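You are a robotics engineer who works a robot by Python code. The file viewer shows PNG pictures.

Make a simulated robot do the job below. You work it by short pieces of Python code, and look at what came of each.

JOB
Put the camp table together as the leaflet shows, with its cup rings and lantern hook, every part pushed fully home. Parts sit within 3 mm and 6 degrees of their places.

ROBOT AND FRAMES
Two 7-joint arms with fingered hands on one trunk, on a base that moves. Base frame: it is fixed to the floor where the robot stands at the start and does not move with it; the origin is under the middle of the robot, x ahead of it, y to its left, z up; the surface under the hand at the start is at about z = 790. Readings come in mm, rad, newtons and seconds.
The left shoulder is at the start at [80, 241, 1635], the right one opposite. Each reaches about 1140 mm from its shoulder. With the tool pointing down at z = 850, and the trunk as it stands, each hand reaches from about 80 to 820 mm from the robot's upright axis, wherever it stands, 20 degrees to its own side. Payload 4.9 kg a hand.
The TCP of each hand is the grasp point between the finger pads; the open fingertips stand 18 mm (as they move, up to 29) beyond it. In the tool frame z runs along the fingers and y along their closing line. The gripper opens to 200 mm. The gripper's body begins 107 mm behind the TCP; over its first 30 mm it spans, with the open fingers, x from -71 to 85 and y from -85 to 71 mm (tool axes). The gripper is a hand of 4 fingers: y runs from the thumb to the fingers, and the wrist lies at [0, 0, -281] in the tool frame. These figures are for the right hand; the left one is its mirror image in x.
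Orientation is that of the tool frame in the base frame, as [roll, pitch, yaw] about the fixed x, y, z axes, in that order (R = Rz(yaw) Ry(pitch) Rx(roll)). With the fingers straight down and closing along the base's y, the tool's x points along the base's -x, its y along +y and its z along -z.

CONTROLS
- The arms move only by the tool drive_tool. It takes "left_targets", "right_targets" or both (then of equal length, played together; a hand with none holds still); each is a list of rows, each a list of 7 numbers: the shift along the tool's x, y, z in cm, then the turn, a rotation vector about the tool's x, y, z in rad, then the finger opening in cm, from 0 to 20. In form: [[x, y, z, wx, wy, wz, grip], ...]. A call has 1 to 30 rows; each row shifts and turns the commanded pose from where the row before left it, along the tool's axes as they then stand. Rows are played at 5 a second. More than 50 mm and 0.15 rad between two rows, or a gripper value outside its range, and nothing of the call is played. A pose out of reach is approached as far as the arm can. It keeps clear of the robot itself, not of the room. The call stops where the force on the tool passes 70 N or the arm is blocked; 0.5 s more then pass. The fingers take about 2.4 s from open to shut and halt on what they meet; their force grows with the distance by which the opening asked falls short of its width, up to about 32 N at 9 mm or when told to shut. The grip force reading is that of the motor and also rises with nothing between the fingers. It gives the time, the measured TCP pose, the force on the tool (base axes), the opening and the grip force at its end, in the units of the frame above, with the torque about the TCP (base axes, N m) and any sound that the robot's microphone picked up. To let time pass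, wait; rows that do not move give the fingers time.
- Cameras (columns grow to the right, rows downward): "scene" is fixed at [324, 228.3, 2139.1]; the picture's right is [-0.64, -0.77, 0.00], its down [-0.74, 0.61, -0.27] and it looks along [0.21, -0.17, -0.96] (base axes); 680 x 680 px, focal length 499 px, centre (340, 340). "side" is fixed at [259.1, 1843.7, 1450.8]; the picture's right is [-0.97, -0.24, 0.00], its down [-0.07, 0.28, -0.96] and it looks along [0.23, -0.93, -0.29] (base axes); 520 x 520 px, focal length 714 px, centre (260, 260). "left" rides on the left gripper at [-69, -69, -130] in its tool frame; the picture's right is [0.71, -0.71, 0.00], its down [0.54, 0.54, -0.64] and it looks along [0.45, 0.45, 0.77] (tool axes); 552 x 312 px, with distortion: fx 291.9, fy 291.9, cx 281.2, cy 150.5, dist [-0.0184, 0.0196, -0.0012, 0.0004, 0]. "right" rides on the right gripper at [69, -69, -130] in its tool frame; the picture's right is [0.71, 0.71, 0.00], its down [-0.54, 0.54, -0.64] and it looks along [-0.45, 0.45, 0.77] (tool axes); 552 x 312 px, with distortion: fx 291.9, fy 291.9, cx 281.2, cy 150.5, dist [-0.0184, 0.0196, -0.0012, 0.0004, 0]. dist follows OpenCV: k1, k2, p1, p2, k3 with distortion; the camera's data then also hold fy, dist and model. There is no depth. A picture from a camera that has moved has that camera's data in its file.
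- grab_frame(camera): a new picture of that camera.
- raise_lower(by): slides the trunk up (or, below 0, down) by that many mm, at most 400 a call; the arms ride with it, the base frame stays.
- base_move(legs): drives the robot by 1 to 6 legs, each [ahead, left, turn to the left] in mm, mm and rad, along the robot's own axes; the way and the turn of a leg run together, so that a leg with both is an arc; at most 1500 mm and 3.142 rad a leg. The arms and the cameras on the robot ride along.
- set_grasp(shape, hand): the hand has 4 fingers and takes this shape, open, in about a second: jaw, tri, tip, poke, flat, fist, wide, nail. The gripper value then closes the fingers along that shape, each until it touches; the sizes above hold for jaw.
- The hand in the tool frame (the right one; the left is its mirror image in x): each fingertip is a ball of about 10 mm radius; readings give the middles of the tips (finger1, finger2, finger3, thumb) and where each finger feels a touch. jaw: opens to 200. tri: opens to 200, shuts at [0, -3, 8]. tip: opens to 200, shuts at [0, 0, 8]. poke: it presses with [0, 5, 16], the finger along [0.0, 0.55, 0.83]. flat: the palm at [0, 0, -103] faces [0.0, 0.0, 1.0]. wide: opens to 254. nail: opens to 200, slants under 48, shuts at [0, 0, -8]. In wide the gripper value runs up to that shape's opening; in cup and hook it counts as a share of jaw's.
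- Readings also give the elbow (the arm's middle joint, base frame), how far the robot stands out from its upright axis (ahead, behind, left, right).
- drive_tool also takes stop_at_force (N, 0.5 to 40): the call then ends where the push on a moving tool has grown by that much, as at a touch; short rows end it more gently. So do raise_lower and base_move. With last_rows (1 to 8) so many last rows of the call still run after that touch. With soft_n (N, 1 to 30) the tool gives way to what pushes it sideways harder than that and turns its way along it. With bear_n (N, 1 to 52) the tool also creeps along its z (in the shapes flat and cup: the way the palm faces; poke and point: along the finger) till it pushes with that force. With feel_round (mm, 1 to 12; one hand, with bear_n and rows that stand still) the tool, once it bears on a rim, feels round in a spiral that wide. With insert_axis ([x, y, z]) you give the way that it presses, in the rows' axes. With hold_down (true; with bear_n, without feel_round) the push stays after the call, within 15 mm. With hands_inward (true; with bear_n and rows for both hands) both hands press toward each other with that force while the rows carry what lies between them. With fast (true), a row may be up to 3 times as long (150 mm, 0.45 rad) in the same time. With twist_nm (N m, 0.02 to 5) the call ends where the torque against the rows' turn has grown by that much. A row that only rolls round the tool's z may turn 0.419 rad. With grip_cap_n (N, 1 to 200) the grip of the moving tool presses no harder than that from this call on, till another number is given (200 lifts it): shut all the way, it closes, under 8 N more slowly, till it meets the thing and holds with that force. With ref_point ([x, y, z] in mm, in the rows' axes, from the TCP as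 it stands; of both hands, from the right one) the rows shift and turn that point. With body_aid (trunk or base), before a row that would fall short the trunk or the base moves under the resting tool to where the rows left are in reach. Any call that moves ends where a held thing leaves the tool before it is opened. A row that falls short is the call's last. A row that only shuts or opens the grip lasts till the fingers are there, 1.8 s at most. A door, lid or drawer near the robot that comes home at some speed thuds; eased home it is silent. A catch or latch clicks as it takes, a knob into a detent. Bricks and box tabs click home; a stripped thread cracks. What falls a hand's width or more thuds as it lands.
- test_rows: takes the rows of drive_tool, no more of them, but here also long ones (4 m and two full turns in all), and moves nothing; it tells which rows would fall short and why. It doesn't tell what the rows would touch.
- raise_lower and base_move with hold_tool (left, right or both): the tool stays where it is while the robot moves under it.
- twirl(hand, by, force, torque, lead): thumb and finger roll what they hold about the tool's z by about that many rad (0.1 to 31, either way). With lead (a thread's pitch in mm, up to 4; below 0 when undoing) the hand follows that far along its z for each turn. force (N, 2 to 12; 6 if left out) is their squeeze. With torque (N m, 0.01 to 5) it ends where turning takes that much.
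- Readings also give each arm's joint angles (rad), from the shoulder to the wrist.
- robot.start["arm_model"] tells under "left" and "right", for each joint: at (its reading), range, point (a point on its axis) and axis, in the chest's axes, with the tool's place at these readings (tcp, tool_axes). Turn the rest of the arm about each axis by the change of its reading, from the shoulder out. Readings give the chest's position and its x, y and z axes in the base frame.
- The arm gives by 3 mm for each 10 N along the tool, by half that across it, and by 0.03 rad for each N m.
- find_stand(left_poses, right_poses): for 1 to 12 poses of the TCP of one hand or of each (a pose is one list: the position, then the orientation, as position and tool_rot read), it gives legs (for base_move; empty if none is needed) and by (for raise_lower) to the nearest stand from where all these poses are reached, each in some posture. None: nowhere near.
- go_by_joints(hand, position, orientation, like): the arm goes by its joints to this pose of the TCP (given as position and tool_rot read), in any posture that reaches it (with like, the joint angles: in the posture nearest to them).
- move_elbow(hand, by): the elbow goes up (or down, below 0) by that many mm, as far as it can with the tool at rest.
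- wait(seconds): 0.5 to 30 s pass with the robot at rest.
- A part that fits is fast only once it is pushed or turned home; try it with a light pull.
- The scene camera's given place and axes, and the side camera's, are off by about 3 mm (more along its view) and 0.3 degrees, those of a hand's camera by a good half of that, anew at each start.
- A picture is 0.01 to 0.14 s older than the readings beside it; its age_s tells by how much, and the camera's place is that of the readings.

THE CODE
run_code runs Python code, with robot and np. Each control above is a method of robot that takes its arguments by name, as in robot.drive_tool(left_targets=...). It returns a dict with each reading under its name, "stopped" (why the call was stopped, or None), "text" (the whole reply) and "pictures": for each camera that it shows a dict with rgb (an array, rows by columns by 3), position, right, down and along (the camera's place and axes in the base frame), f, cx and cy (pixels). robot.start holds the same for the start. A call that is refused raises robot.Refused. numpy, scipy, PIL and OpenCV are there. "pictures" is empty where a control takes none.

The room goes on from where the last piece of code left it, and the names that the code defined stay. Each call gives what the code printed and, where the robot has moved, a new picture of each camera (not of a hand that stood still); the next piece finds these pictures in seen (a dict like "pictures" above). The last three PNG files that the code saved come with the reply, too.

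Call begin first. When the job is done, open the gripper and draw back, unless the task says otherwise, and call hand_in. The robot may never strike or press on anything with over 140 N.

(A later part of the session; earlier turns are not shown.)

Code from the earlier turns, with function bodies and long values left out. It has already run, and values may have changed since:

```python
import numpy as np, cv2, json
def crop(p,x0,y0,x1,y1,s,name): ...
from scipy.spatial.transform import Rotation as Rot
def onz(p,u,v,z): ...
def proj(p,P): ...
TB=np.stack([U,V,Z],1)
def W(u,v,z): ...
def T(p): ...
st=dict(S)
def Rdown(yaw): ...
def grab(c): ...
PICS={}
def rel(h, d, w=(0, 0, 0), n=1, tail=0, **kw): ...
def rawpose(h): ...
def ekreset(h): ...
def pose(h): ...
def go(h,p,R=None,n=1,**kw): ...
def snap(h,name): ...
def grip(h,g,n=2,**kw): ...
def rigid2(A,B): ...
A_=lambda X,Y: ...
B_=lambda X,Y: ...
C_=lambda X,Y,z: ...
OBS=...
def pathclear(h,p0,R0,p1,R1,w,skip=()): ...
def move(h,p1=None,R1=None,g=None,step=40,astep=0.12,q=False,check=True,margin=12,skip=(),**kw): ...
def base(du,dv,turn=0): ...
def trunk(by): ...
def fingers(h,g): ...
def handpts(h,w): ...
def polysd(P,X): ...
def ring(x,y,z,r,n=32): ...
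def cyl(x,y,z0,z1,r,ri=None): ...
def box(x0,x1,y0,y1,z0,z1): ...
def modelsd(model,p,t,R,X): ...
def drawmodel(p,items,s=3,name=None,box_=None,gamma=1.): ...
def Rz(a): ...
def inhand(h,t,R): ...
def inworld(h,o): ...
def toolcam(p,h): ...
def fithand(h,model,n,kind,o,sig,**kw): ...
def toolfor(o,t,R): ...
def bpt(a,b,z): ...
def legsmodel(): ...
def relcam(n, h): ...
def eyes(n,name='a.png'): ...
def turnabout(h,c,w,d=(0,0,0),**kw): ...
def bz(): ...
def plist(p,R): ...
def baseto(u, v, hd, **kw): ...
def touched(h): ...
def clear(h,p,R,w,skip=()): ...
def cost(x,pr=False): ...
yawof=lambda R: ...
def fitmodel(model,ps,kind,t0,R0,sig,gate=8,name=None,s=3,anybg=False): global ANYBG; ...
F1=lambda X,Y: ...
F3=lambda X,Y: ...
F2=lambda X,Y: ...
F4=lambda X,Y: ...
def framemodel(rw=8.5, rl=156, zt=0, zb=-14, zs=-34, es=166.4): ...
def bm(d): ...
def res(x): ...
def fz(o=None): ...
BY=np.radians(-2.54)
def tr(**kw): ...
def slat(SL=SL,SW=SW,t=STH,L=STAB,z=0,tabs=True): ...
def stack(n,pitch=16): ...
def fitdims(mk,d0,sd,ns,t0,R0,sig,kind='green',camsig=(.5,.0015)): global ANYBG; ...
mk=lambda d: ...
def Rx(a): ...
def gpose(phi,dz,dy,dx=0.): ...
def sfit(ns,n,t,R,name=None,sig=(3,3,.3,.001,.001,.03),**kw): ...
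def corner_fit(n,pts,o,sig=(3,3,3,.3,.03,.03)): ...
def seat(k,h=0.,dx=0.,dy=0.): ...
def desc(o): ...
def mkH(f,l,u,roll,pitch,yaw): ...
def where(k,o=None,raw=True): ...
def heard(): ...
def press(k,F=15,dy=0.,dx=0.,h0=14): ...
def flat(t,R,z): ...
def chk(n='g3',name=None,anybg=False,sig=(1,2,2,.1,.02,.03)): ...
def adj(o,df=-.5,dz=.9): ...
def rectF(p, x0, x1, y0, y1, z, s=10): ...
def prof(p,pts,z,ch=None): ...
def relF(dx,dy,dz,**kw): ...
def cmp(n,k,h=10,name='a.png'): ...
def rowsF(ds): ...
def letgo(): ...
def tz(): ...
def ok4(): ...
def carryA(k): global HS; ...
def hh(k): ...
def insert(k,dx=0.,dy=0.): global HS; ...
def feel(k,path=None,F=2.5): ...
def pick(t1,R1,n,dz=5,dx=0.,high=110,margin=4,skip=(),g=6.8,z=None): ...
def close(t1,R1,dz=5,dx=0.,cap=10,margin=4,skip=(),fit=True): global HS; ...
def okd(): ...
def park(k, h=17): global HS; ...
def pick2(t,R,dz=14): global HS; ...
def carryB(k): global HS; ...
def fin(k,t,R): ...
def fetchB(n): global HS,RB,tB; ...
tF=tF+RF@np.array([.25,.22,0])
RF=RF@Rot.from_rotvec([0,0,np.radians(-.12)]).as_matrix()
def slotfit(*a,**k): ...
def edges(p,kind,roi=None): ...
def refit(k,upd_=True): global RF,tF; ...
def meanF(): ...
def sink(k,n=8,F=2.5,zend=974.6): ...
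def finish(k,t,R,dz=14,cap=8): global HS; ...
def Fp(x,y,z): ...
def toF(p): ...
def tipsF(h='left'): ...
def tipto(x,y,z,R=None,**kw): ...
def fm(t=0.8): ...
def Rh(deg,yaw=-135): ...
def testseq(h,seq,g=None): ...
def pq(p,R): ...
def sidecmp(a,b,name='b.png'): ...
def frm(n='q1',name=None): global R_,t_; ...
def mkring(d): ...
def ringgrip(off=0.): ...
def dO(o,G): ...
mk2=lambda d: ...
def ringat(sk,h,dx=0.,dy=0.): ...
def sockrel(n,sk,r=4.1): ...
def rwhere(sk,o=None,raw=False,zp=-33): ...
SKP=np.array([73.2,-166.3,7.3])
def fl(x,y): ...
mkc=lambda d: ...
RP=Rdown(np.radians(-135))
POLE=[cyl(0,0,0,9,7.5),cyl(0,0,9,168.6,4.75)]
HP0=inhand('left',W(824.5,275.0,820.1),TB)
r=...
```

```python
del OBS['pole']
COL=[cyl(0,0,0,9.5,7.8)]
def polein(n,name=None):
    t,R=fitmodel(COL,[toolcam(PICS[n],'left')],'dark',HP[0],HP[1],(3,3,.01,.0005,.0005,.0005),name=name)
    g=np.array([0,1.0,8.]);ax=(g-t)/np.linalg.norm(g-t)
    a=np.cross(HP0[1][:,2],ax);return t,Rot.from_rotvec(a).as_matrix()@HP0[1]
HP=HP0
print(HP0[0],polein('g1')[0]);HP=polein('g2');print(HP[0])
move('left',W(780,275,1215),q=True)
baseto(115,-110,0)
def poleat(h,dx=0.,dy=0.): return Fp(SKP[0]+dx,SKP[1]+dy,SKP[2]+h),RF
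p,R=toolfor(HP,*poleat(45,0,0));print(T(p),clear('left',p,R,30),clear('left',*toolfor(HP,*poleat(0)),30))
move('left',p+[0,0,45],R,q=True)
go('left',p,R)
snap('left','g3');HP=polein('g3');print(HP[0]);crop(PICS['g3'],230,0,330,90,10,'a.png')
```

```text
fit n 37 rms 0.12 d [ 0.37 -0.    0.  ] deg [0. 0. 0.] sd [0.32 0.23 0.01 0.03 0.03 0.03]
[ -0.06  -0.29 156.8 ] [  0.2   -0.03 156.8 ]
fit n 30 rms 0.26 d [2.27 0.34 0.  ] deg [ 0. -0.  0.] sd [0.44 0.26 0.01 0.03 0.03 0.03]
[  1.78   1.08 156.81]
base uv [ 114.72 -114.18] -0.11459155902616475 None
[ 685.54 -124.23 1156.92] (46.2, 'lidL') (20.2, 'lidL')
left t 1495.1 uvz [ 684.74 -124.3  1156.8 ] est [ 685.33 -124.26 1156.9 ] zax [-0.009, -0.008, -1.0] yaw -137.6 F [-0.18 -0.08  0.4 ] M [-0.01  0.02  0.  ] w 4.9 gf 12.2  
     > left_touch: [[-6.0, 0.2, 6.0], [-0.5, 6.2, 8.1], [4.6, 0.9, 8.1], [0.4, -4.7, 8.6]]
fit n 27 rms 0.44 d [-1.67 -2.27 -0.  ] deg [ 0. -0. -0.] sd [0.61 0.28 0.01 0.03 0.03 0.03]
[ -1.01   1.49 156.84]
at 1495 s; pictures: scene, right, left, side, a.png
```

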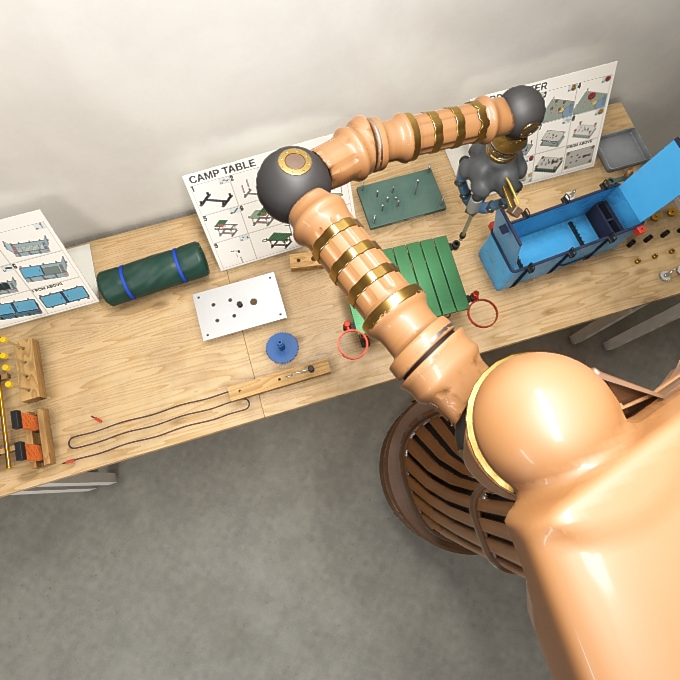

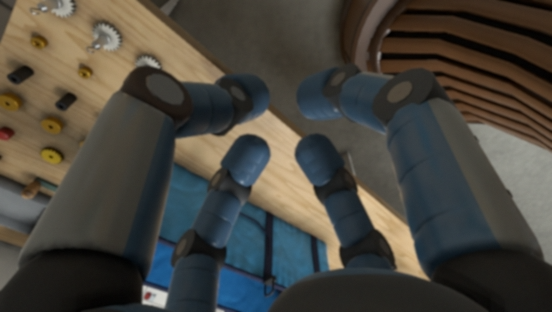

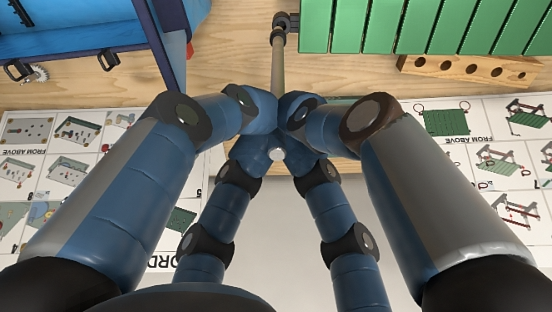

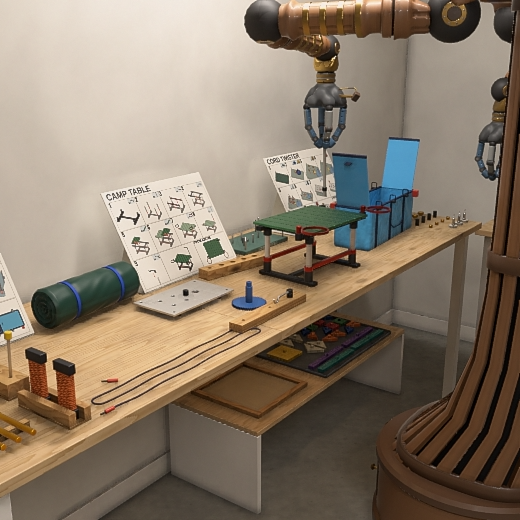

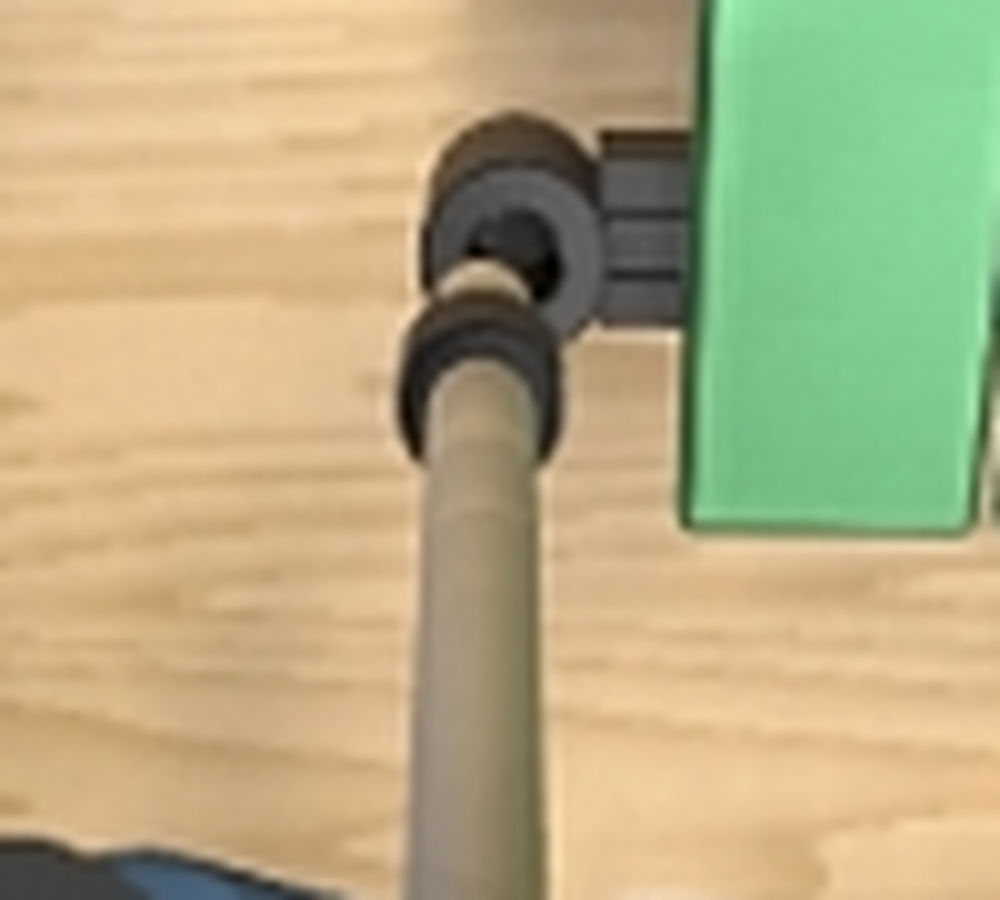

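```python
RP=Rdown(np.radians(-135)+BY)
p0=pose('left')[0]
go('left',p0+RF@np.array([16,0,-8]),RP)
for i in range(2):
    fm(1.0);snap('left','g4');HP=polein('g4');print(HP[0],sockrel('g4',SKP,4.9))
pc=relcam('g4','left');drawmodel(pc,[(COL+[cyl(0,0,-18,168.6,4.9)],*inworld('left',HP)),([cyl(0,0,-.1,0,4.9),cyl(0,0,-20,0,10.2)],Fp(*SKP),RF)],12,'a.png',(240,0,320,75))
```

```text
left t 1495.8 uvz [ 702.49 -125.54 1149.  ] est [ 701.56 -125.16 1148.93] zax [-0.0, -0.0, -1.0] yaw -137.6 F [-0.47  0.35 -0.4 ] M [ 0.03 -0.02 -0.01] w 4.9 gf 12.0  
     > left_touch: [[-4.4, -0.5, 7.4], [0.0, 6.5, 7.8], [4.2, 0.1, 7.9], [-0.2, -3.5, 8.1]]
fit n 34 rms 0.23 d [-1.19 -0.06 -0.  ] deg [ 0. -0. -0.] sd [0.37 0.24 0.01 0.03 0.03 0.03]
[ -1.89   0.7  156.84] (array([  73.47, -165.76,    7.3 ]), np.float64(5.36))
fit n 38 rms 0.12 d [ 1.13 -1.05  0.  ] deg [-0.  0.  0.] sd [0.32 0.23 0.01 0.03 0.03 0.03]
[ -1.83   2.24 156.84] (array([  73.42, -165.7 ,    7.3 ]), np.float64(5.38))
at 1498 s; pictures: scene, left, side, a.png
```

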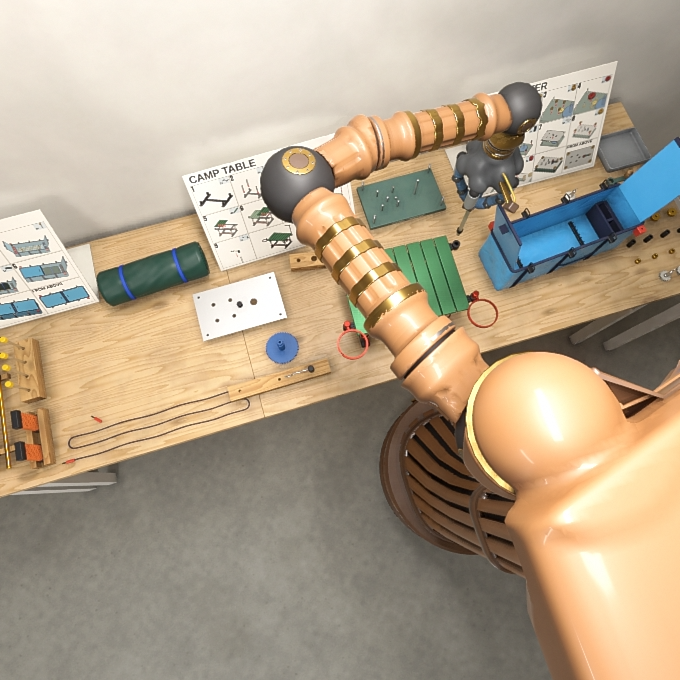

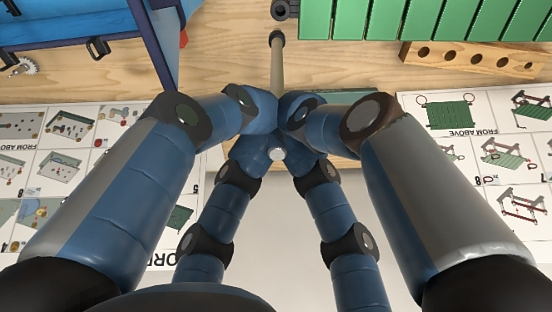

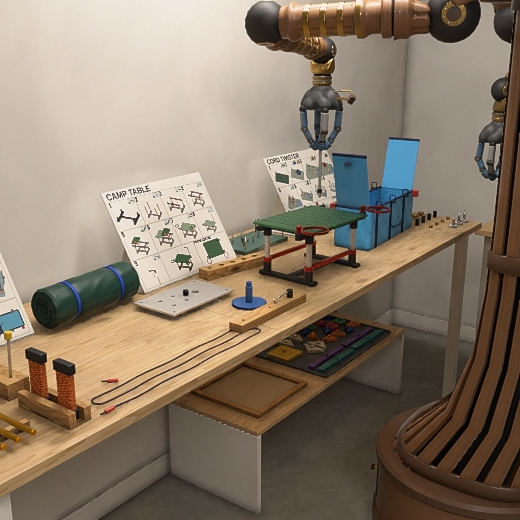

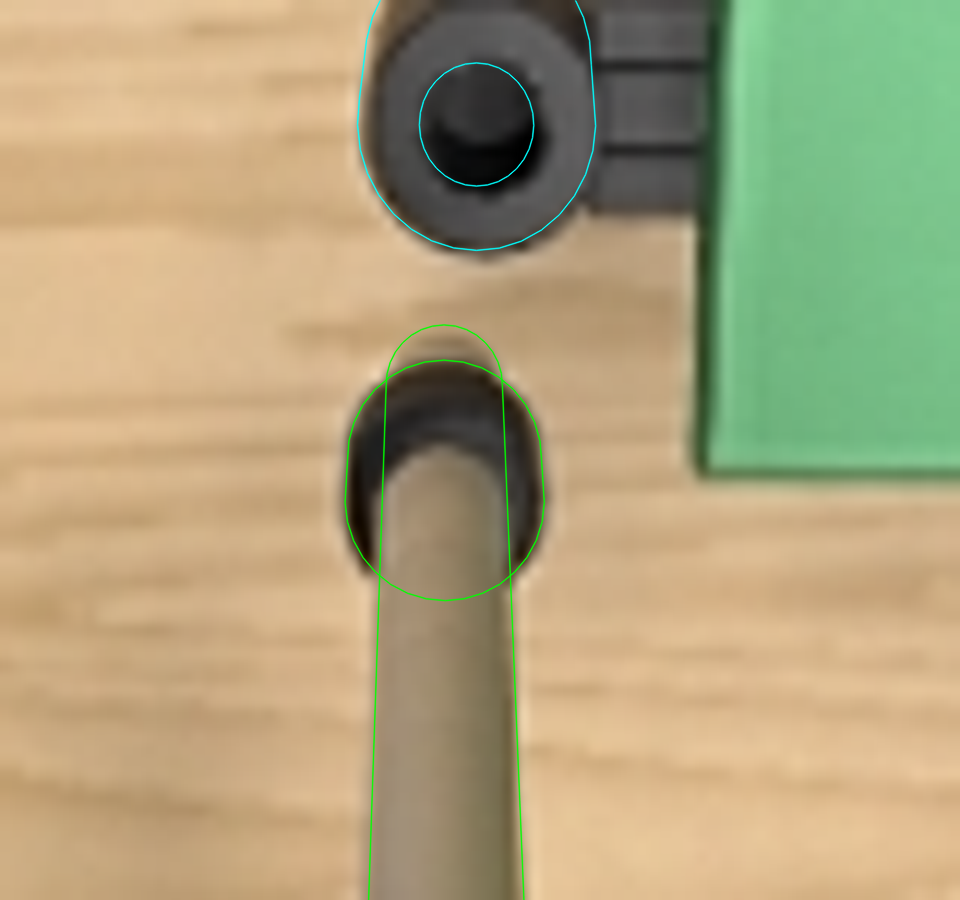

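```python
import io,contextlib
def quiet(f,*a,**k):
    with contextlib.redirect_stdout(io.StringIO()): return f(*a,**k)
for i in range(8):
    fm(.7);snap('left','g4');HP=quiet(polein,'g4');print(st['time'],np.round(HP[0],2),st['left_finger_force'],st['left_fingertips'])
```

```text
1498.5 [ -1.83   2.28 156.84] 12.0 [[-11.5, -0.2, 6.5], [0.0, 13.7, 7.1], [11.9, -0.5, 8.3], [0.1, -10.9, 8.1]]
1499.2 [ -1.73   2.35 156.84] 12.4 [[-11.5, -0.2, 6.5], [0.0, 13.7, 7.1], [11.9, -0.5, 8.3], [0.1, -10.9, 8.1]]
1499.9 [ -1.75   2.34 156.84] 12.4 [[-11.5, -0.2, 6.5], [0.0, 13.7, 7.1], [11.9, -0.5, 8.3], [0.1, -10.9, 8.1]]
1500.6 [ -1.84   2.26 156.84] 12.1 [[-11.5, -0.2, 6.5], [0.0, 13.7, 7.1], [11.9, -0.5, 8.3], [0.1, -10.9, 8.1]]
1501.3 [ -1.52  -0.32 156.87] 11.5 [[-11.5, -0.2, 6.5], [-0.5, 14.0, 8.0], [11.9, -0.5, 8.3], [0.0, -11.2, 6.8]]
1502.0 [ -1.47   0.11 156.87] 12.3 [[-11.5, -0.2, 6.5], [-0.3, 13.0, 7.2], [11.9, -0.5, 8.3], [0.0, -11.2, 6.8]]
1502.7 [ -1.49   0.12 156.87] 11.9 [[-11.5, -0.2, 6.5], [-0.3, 13.0, 7.2], [11.9, -0.5, 8.3], [0.0, -11.2, 6.8]]
1503.4 [ -1.54   1.04 156.88] 12.4 [[-11.5, -0.2, 6.5], [-0.3, 13.0, 7.2], [11.9, -0.5, 8.3], [0.1, -10.7, 8.1]]
at 1503 s; pictures: scene, side
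```

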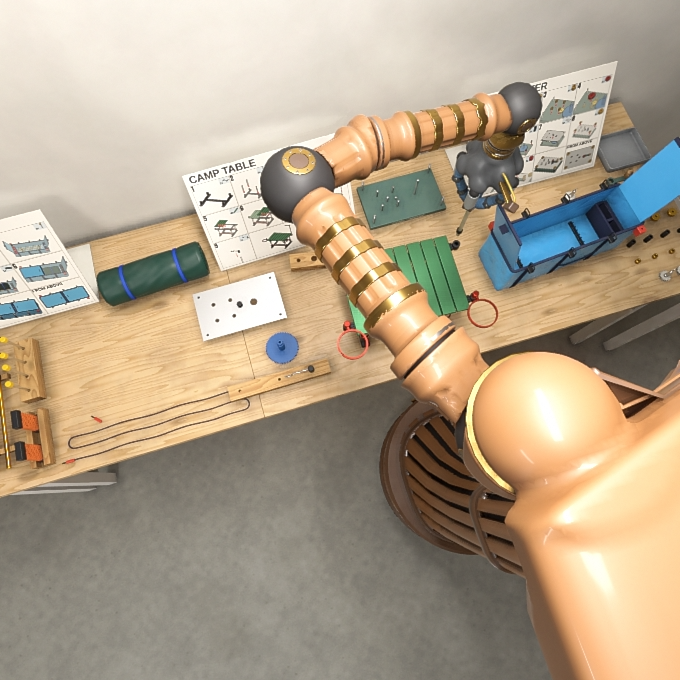

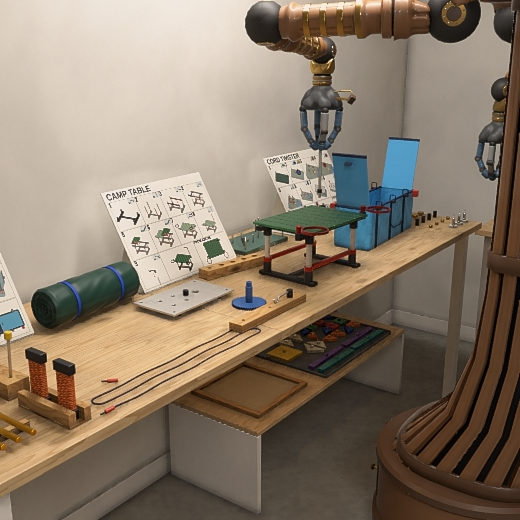

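```python
SKP=np.array([73.45,-165.75,7.3])
REF=toolcam(PICS['g4'],'left');HPR=HP
def up4(p): return cv2.resize(np.asarray(p['rgb'])[:80,240:320].astype(np.float32).mean(2),None,fx=8,fy=8,interpolation=cv2.INTER_CUBIC)
ctop=HPR[0]+HPR[1]@np.array([0,0,9.5]);q0=proj(REF,ctop)[0];A=up4(REF);cx_,cy_=((q0-[240,0]+.5)*8-.5).round().astype(int)
TPL=A[cy_-60:cy_+61,cx_-60:cx_+61];yy,xx=np.mgrid[-60:61,-60:61];MSK=(np.hypot(xx,yy)<56).astype(np.float32)
def poletrack(n='g5'):
    global HP
    snap('left',n);B=up4(PICS[n]);sub=B[cy_-120:cy_+121,cx_-120:cx_+121]
    res=cv2.matchTemplate(sub,TPL,cv2.TM_CCOEFF_NORMED,mask=MSK);_,mx,_,loc=cv2.minMaxLoc(res)
    q=q0+(np.array(loc)-60)/8;c=onz(REF,q[0],q[1],ctop[2]);t=HPR[0]+(c-ctop)*1.06
    g=np.array([0,1.0,8.]);ax=(g-t)/np.linalg.norm(g-t);HP=(t,Rot.from_rotvec(np.cross(HP0[1][:,2],ax)).as_matrix()@HP0[1])
    return np.round(t,2),round(mx,2)
def pwhere(raw=False):
    p,R=rawpose('left') if raw else pose('left');return np.round(toF(p+R@(HP[0]+HP[1]@np.array([0,0,-15.])))-SKP,1)
print(poletrack(),pwhere())
w=pwhere();relF(-w[0],-w[1],-w[2]+6,n=8)
for i in range(3):
    print(poletrack(),pwhere());w=pwhere();relF(-w[0],-w[1],-1.3,n=2)
print(poletrack(),pwhere())
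pc=relcam('g5','left');drawmodel(pc,[(COL+[cyl(0,0,-15,168.6,5)],*inworld('left',HP)),([cyl(0,0,-.1,0,5.3),cyl(0,0,-20,0,10.2)],Fp(*SKP),RF)],12,'a.png',(240,0,320,75))
```

```text
(array([ -1.54,   1.04, 156.88]), 1.0) [14.6 -1.9 22. ]
(array([ -1.54,   1.04, 156.88]), 1.0) [ 0.1 -0.3  6. ]
(array([ -1.62,   1.13, 156.88]), 1.0) [ 0.1 -0.2  4.7]
(array([ -1.62,   1.13, 156.88]), 1.0) [-0.   0.   3.4]
(array([ -1.53,  -0.19, 156.88]), 0.99) [-1.   1.3  2.4]
at 1508 s; pictures: scene, left, side, a.png
```

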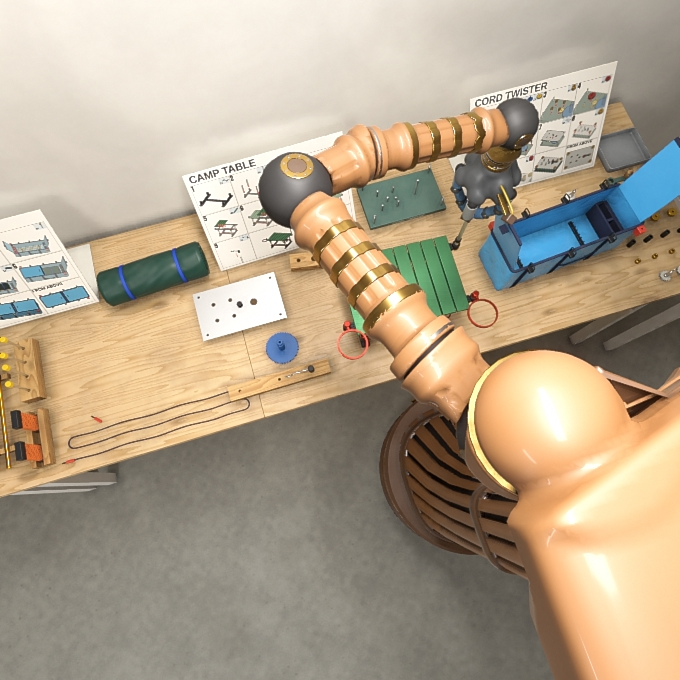

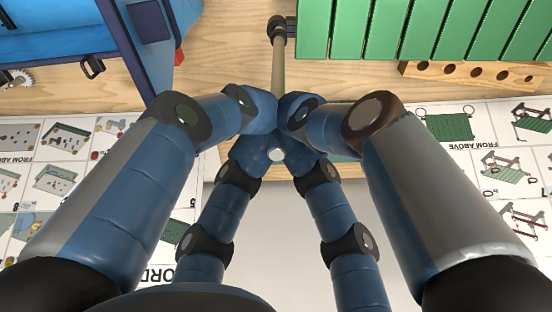

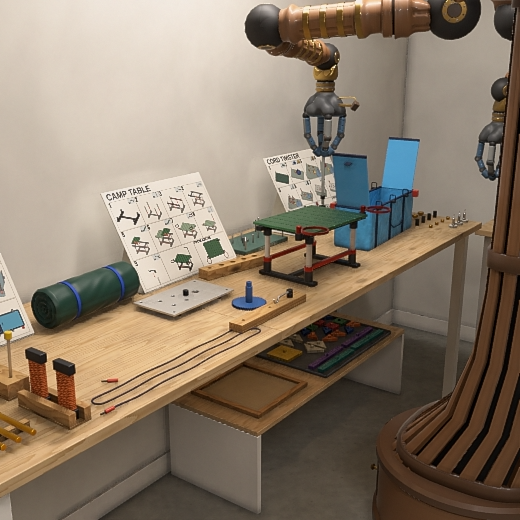

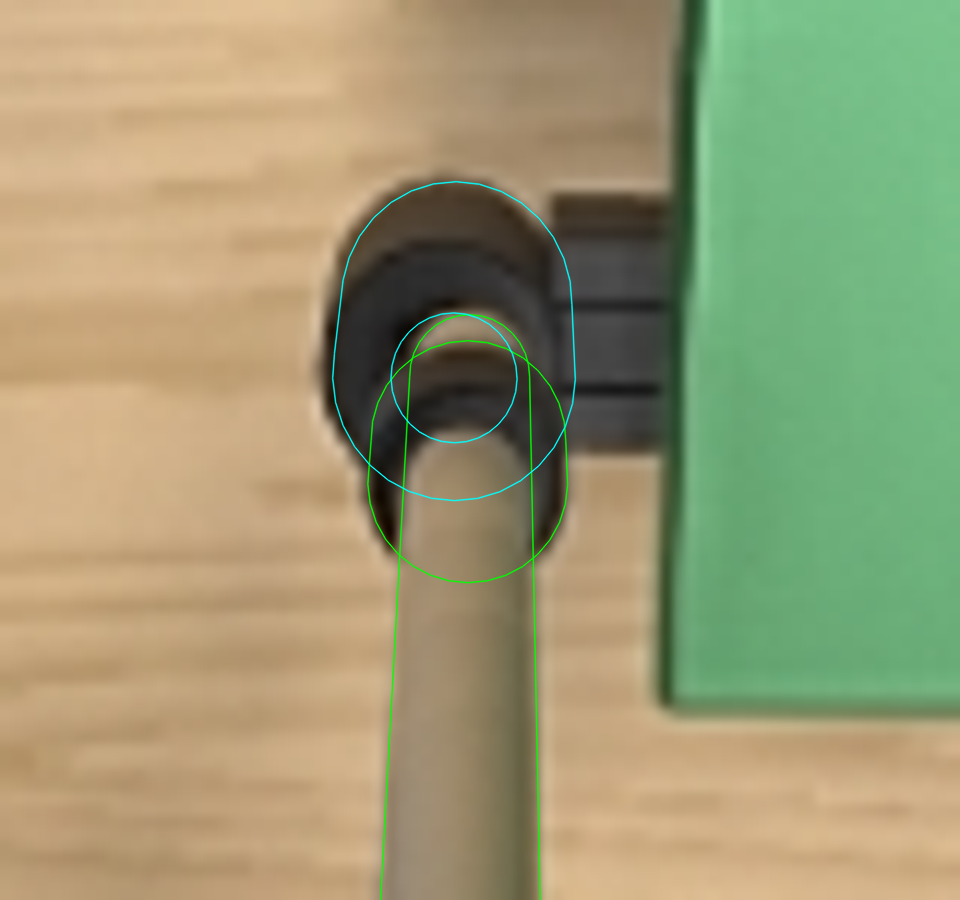

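```python
SKM=[cyl(0,0,-20,0,9.9)]
def both(n='g5'):
    global SKP
    r=poletrack(n);t,_=quiet(fitmodel,SKM,[relcam(n,'left')],'dark',Fp(*SKP),RF,(1.5,1.5,.01,.0005,.0005,.0005));SKP=toF(t)
    return r,np.round(SKP,1),pwhere()
SKP=np.array([72.8,-167.0,7.3])
for i in range(4):
    b=both();print(b);w=b[2]
    if np.hypot(*w[:2])<.5: break
    relF(-w[0],-w[1],0,n=2)
pc=relcam('g5','left');drawmodel(pc,[(COL+[cyl(0,0,-15,168.6,5)],*inworld('left',HP)),([cyl(0,0,-.1,0,5.3)]+SKM,Fp(*SKP),RF)],12,'a.png',(240,0,320,75))
for i in range(5):
    relF(0,0,-1.4,n=2);f=fm(.5);print(both(),np.round(f,2),heard())
    if f[2]>1.2: break
pc=relcam('g5','left');drawmodel(pc,[(COL+[cyl(0,0,-15,168.6,5)],*inworld('left',HP)),([cyl(0,0,-.1,0,5.3)]+SKM,Fp(*SKP),RF)],12,'b.png',(240,0,320,75))
```

```text
((array([ -1.53,  -0.19, 156.88]), 0.99), array([  77.3, -166.9,    7.3]), array([-4.8,  2.5,  2.4]))
((array([ -1.53,  -0.54, 156.88]), 0.99), array([  73.2, -166.6,    7.3]), array([3.9, 0. , 2.5]))
((array([ -1.01,   0.16, 156.88]), 0.99), array([  73.9, -166.1,    7.3]), array([ 0.2, -0.8,  2.7]))
((array([ -1.01,   1.22, 156.88]), 0.99), array([  77.9, -167.1,    7.3]), array([-3.3,  0.3,  2.9]))
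((array([ -1.09,   0.25, 156.88]), 0.99), array([  78.1, -167. ,    7.3]), array([-1. ,  0.5,  1.6])) [-0.02  0.39 -0.29] []
((array([ -1.09,   0.25, 156.88]), 0.99), array([  78.4, -167.3,    7.3]), array([-1.2,  0.9,  0.3])) [-0.05  0.44 -0.29] []
((array([ -1.19,   1.75, 156.88]), 0.99), array([  78.3, -167.4,    7.3]), array([-0.1, -0.2, -1. ])) [-0.52 -0.21 -0.44] []
((array([ -1.54,   1.57, 156.88]), 0.99), array([  77.7, -167.7,    7.3]), array([ 0. , -0.1, -2.4])) [-0.1   0.17  1.62] []
at 1517 s; pictures: scene, left, side, a.png, b.png
```

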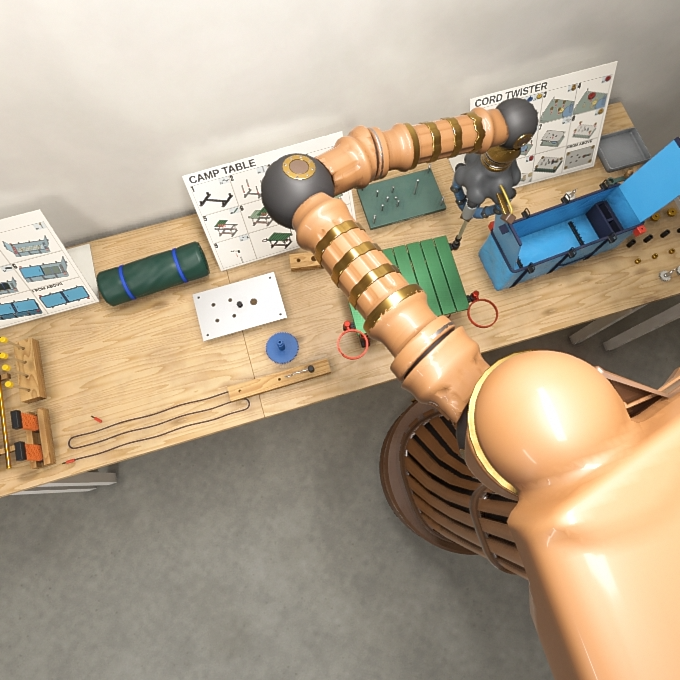

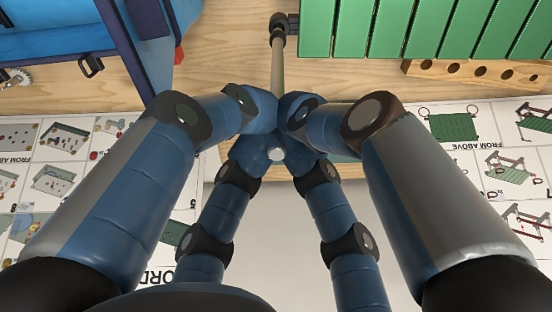

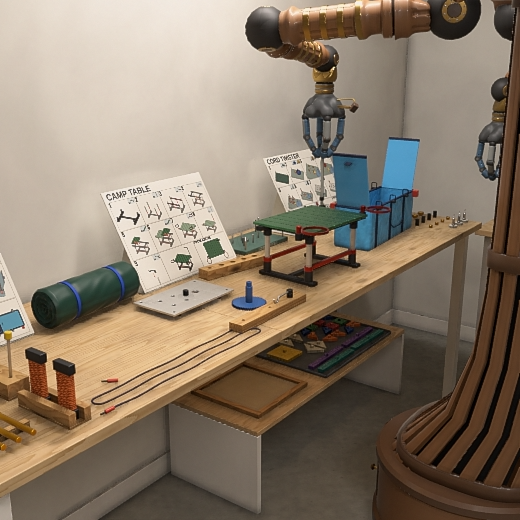

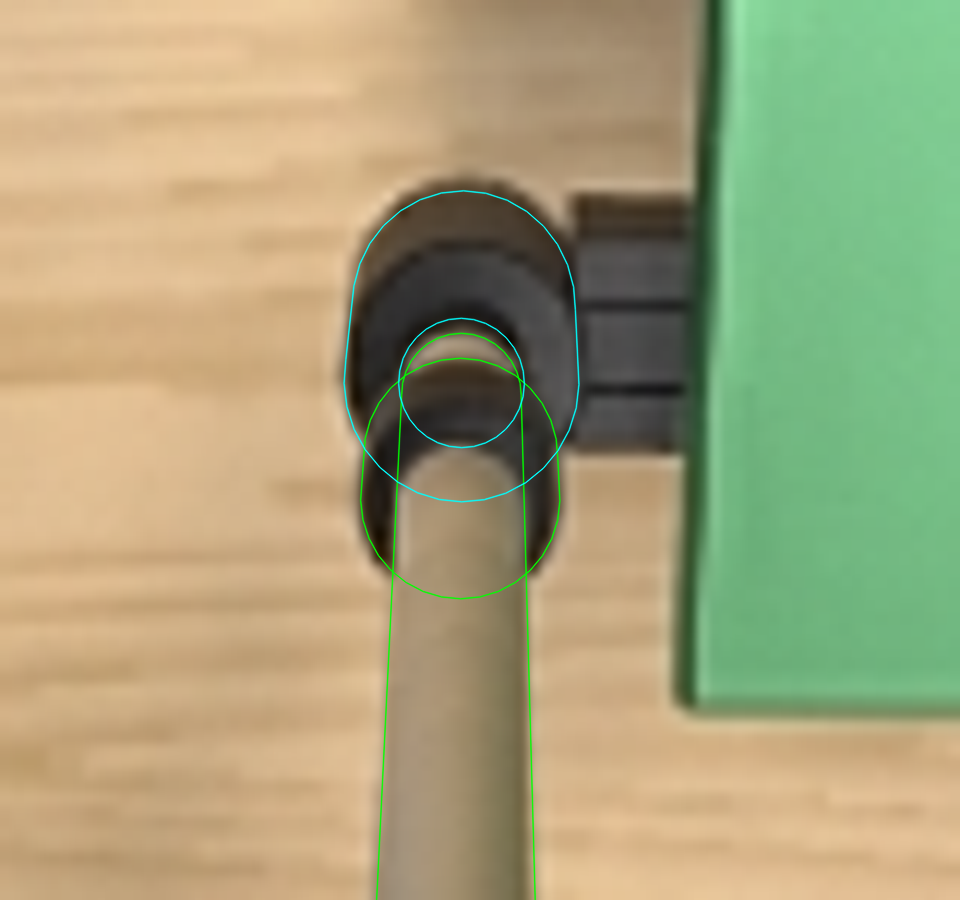

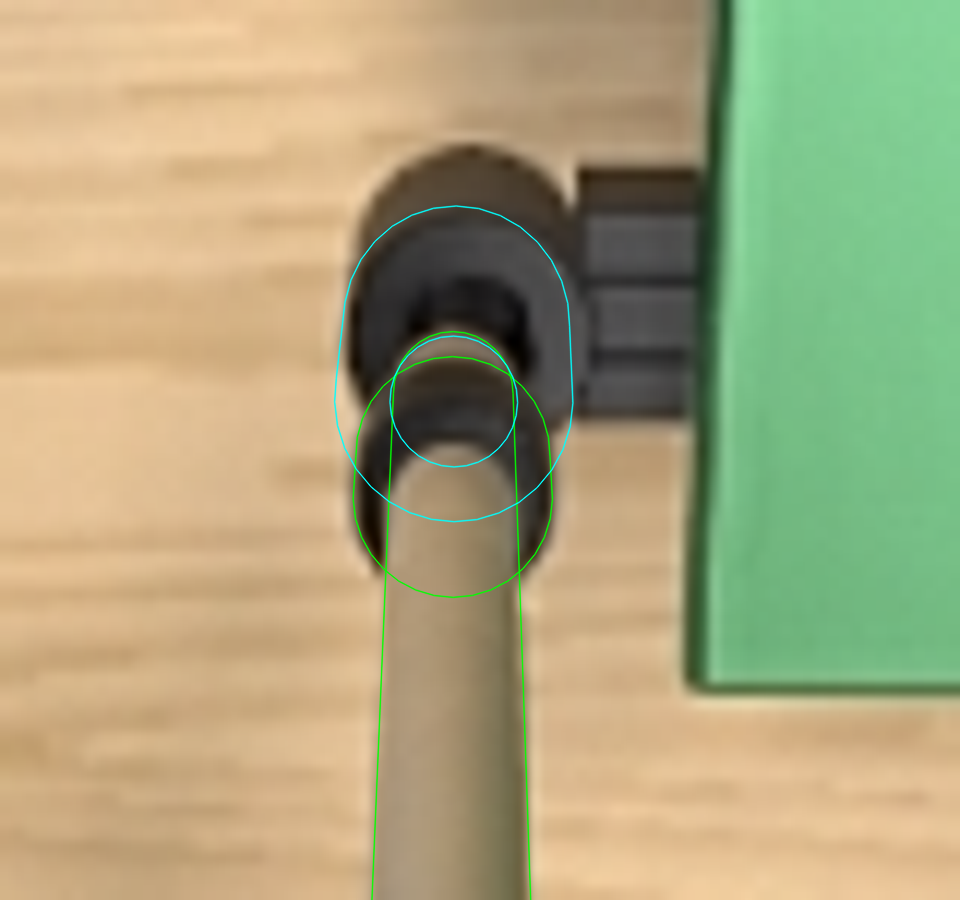

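```python
B0=up4(PICS['g5']);qs=np.array([470/12-.5+240+.5/12,343/12-.5+.5/12]);sx,sy=((qs-[240,0]+.5)*8-.5).round().astype(int)
TS=B0[sy-150:sy+1,sx-100:sx+141].copy();yy,xx=np.mgrid[-150:1,-100:141];MS=(np.hypot(xx,yy)>62).astype(np.float32)
def both(n='g5'):
    global SKP
    r=poletrack(n);B=up4(PICS[n]);res=cv2.matchTemplate(B,TS,cv2.TM_CCOEFF_NORMED,mask=MS);res[~np.isfinite(res)]=0;_,mx,_,loc=cv2.minMaxLoc(res)
    q=qs+(np.array(loc)-[sx-100,sy-150])/8;SKP=toF(onz(relcam(n,'left'),q[0],q[1],tF[2]+7.3))
    return r,round(mx,2),np.round(SKP,1),pwhere()
print(both())
relF(0,0,3.2,n=3);ekreset('left')
for i in range(5):
    b=both();print(b);w=b[3]
    if np.hypot(*w[:2])<.5: break
    relF(-w[0],-w[1],0,n=3)
def ovl(name): drawmodel(relcam('g5','left'),[(COL+[cyl(0,0,-14,168.6,5)],*inworld('left',HP)),([cyl(0,0,-.1,0,5.3)]+SKM,Fp(*SKP),RF)],12,name,(240,0,320,75))
ovl('a.png')
for i in range(5):
    relF(0,0,-1.6,n=2);f=fm(.5);print(both(),np.round(f,2),heard())
    if f[2]>1.2: break
ovl('b.png')
```

```text
((array([ -1.54,   1.57, 156.88]), 0.99), 1.0, array([  73. , -166.3,    7.3]), array([ 4.8, -1.5, -2.4]))
((array([ -1.1 ,   1.48, 156.88]), 0.99), 0.99, array([  72.7, -166.4,    7.3]), array([ 4.5, -1.4,  1.1]))
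((array([ -1.19,   1.57, 156.88]), 0.99), 0.98, array([  73.4, -166.4,    7.3]), array([ 0.1, -0.1,  1.8]))
((array([ -1.19,   1.57, 156.88]), 0.99), 0.99, array([  74.2, -166.3,    7.3]), array([-0.4, -0.5, -0. ])) [ 0.08  0.29 -0.57] []
((array([ -0.23,   1.84, 156.88]), 0.99), 0.98, array([  74.2, -166. ,    7.3]), array([ 0.7, -0.5, -1.9])) [ 0.26  0.04 -0.3 ] []
((array([ -0.58,   2.19, 156.88]), 0.99), 0.99, array([  74.1, -166.7,    7.3]), array([ 0.8, -0.2, -3.4])) [ 0.31  0.08 -0.24] []
((array([ -1.02,   2.28, 156.88]), 0.98), 0.98, array([  73.9, -167. ,    7.3]), array([ 0.9, -0. , -5.1])) [ 0.24 -0.2  -0.53] []
((array([ -1.28,   2.37, 156.88]), 0.99), 0.98, array([  73.5, -167.2,    7.3]), array([ 1.2,  0.1, -6.7])) [-0.1   0.06 -0.62] []
at 1524 s; pictures: scene, left, side, a.png, b.png
```

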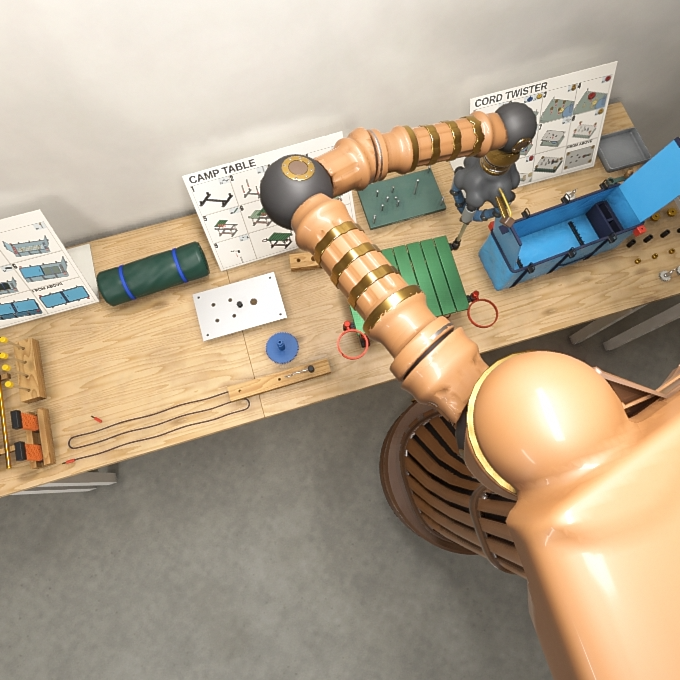

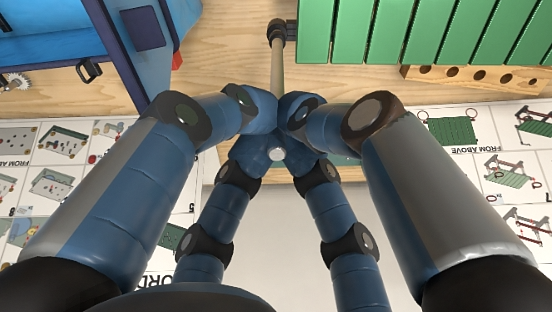

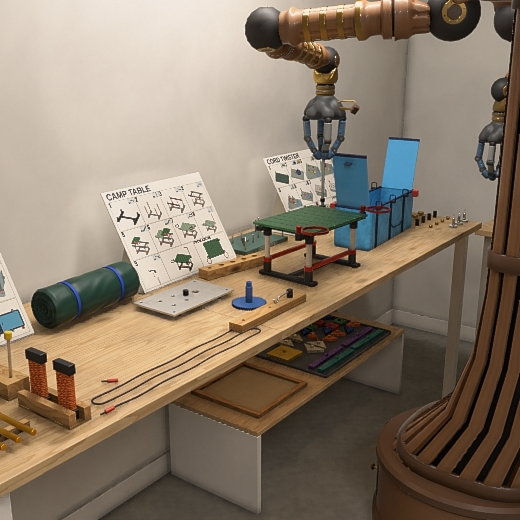

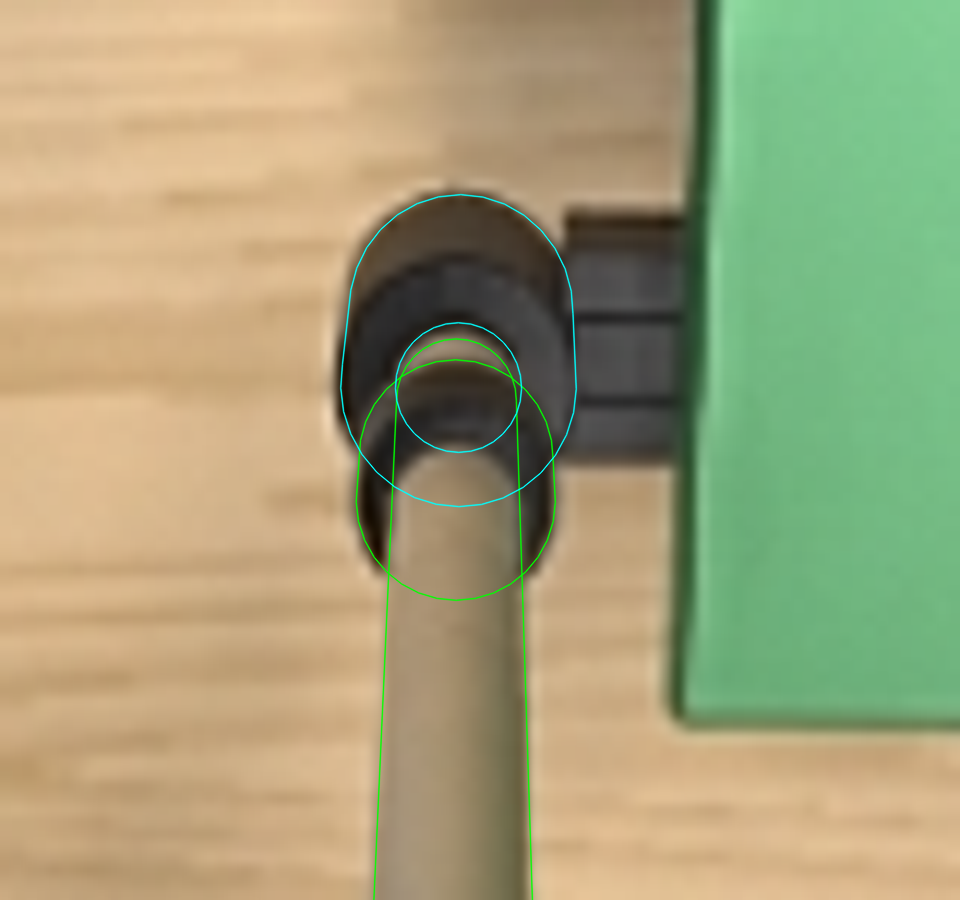

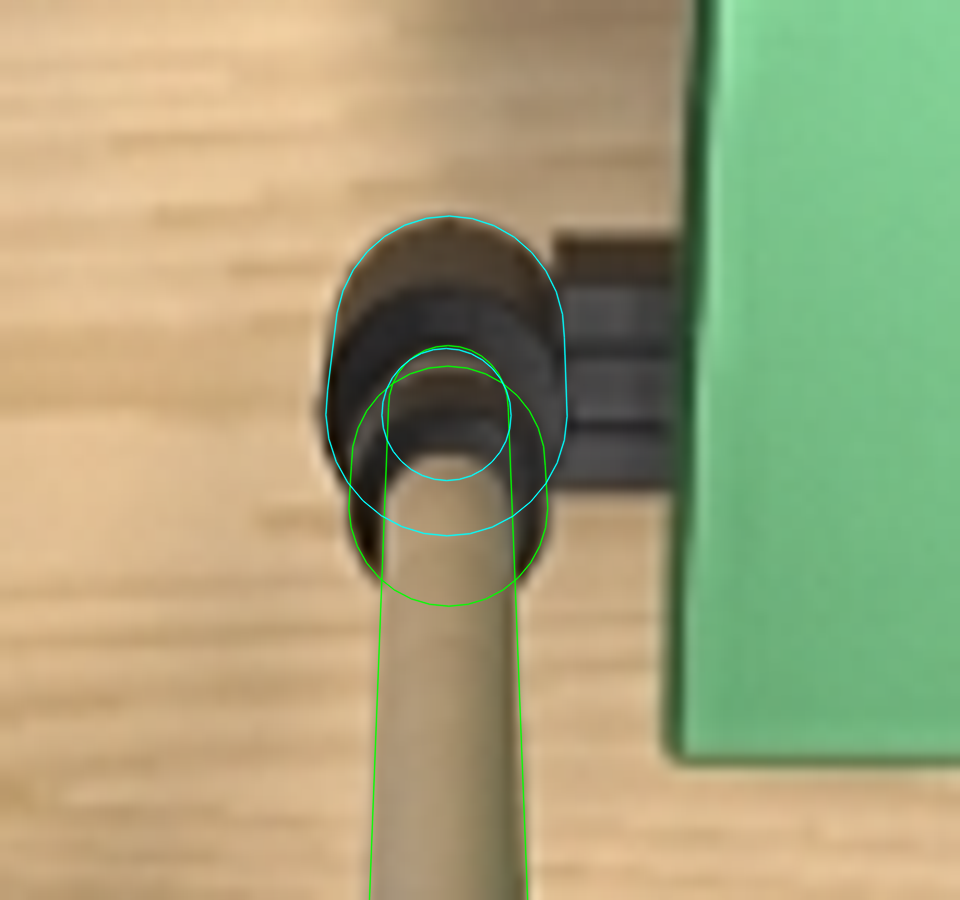

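```python
p,R=pose('left');g=toF(p+R@np.array([0,1.,8]));print('grip off',g[:2]-SKP[:2])
d=np.clip(SKP[:2]+[.6,0]-g[:2],-1.5,1.5);relF(d[0],d[1],0,n=2)
for i in range(12):
    relF(0,0,-1.2,n=2);h_=heard();f=fm(.5);print(pwhere(),pwhere(True),np.round(f,2),h_,heard())
    if f[2]>3.5 or h_ or heard(): break
print(both());ovl('b.png')
```

```text
grip off [0.94 2.37]
[ 0.8 -1.2 -7.8] [-0.  -0.7 -7.7] [ 0.15 -0.08 -0.45] [] []
[ 0.7 -1.2 -8.9] [ 0.4 -0.9 -8.6] [-0.01  0.03  0.33] [] []
[  0.8  -1.1 -10.3] [  1.   -0.8 -11.2] [-0.07 -0.32  0.13] [] []
[  0.9  -1.1 -11.5] [  1.4  -0.7 -11.5] [ 0.31  0.06 -0.39] [] []
[  0.8  -1.1 -12.7] [  0.6  -1.2 -13.1] [-0.03 -0.08 -0.54] [] []
[  0.9  -1.1 -13.9] [  1.2  -0.9 -13.6] [ 0.26 -0.31 -0.23] [] []
[  0.7  -1.1 -15.1] [ -0.3  -1.1 -15. ] [-0.28 -0.12 -0.37] [] []
[  0.7  -1.  -16.3] [  0.6  -0.6 -16. ] [-0.14  0.01 -0.29] [] []
[  0.7  -1.  -17.4] [  0.6  -0.9 -17.3] [0.13 0.28 1.53] [] []
[  0.7  -1.  -18.6] [  1.2  -1.1 -17.5] [ 0.25 -0.26  4.45] ['heard: snap'] []
((array([  0.04,   1.57, 156.88]), 0.99), 0.98, array([  72.1, -166.3,    7.3]), array([  2.5,  -0.3, -18.6]))
at 1537 s; pictures: scene, left, side, b.png
```

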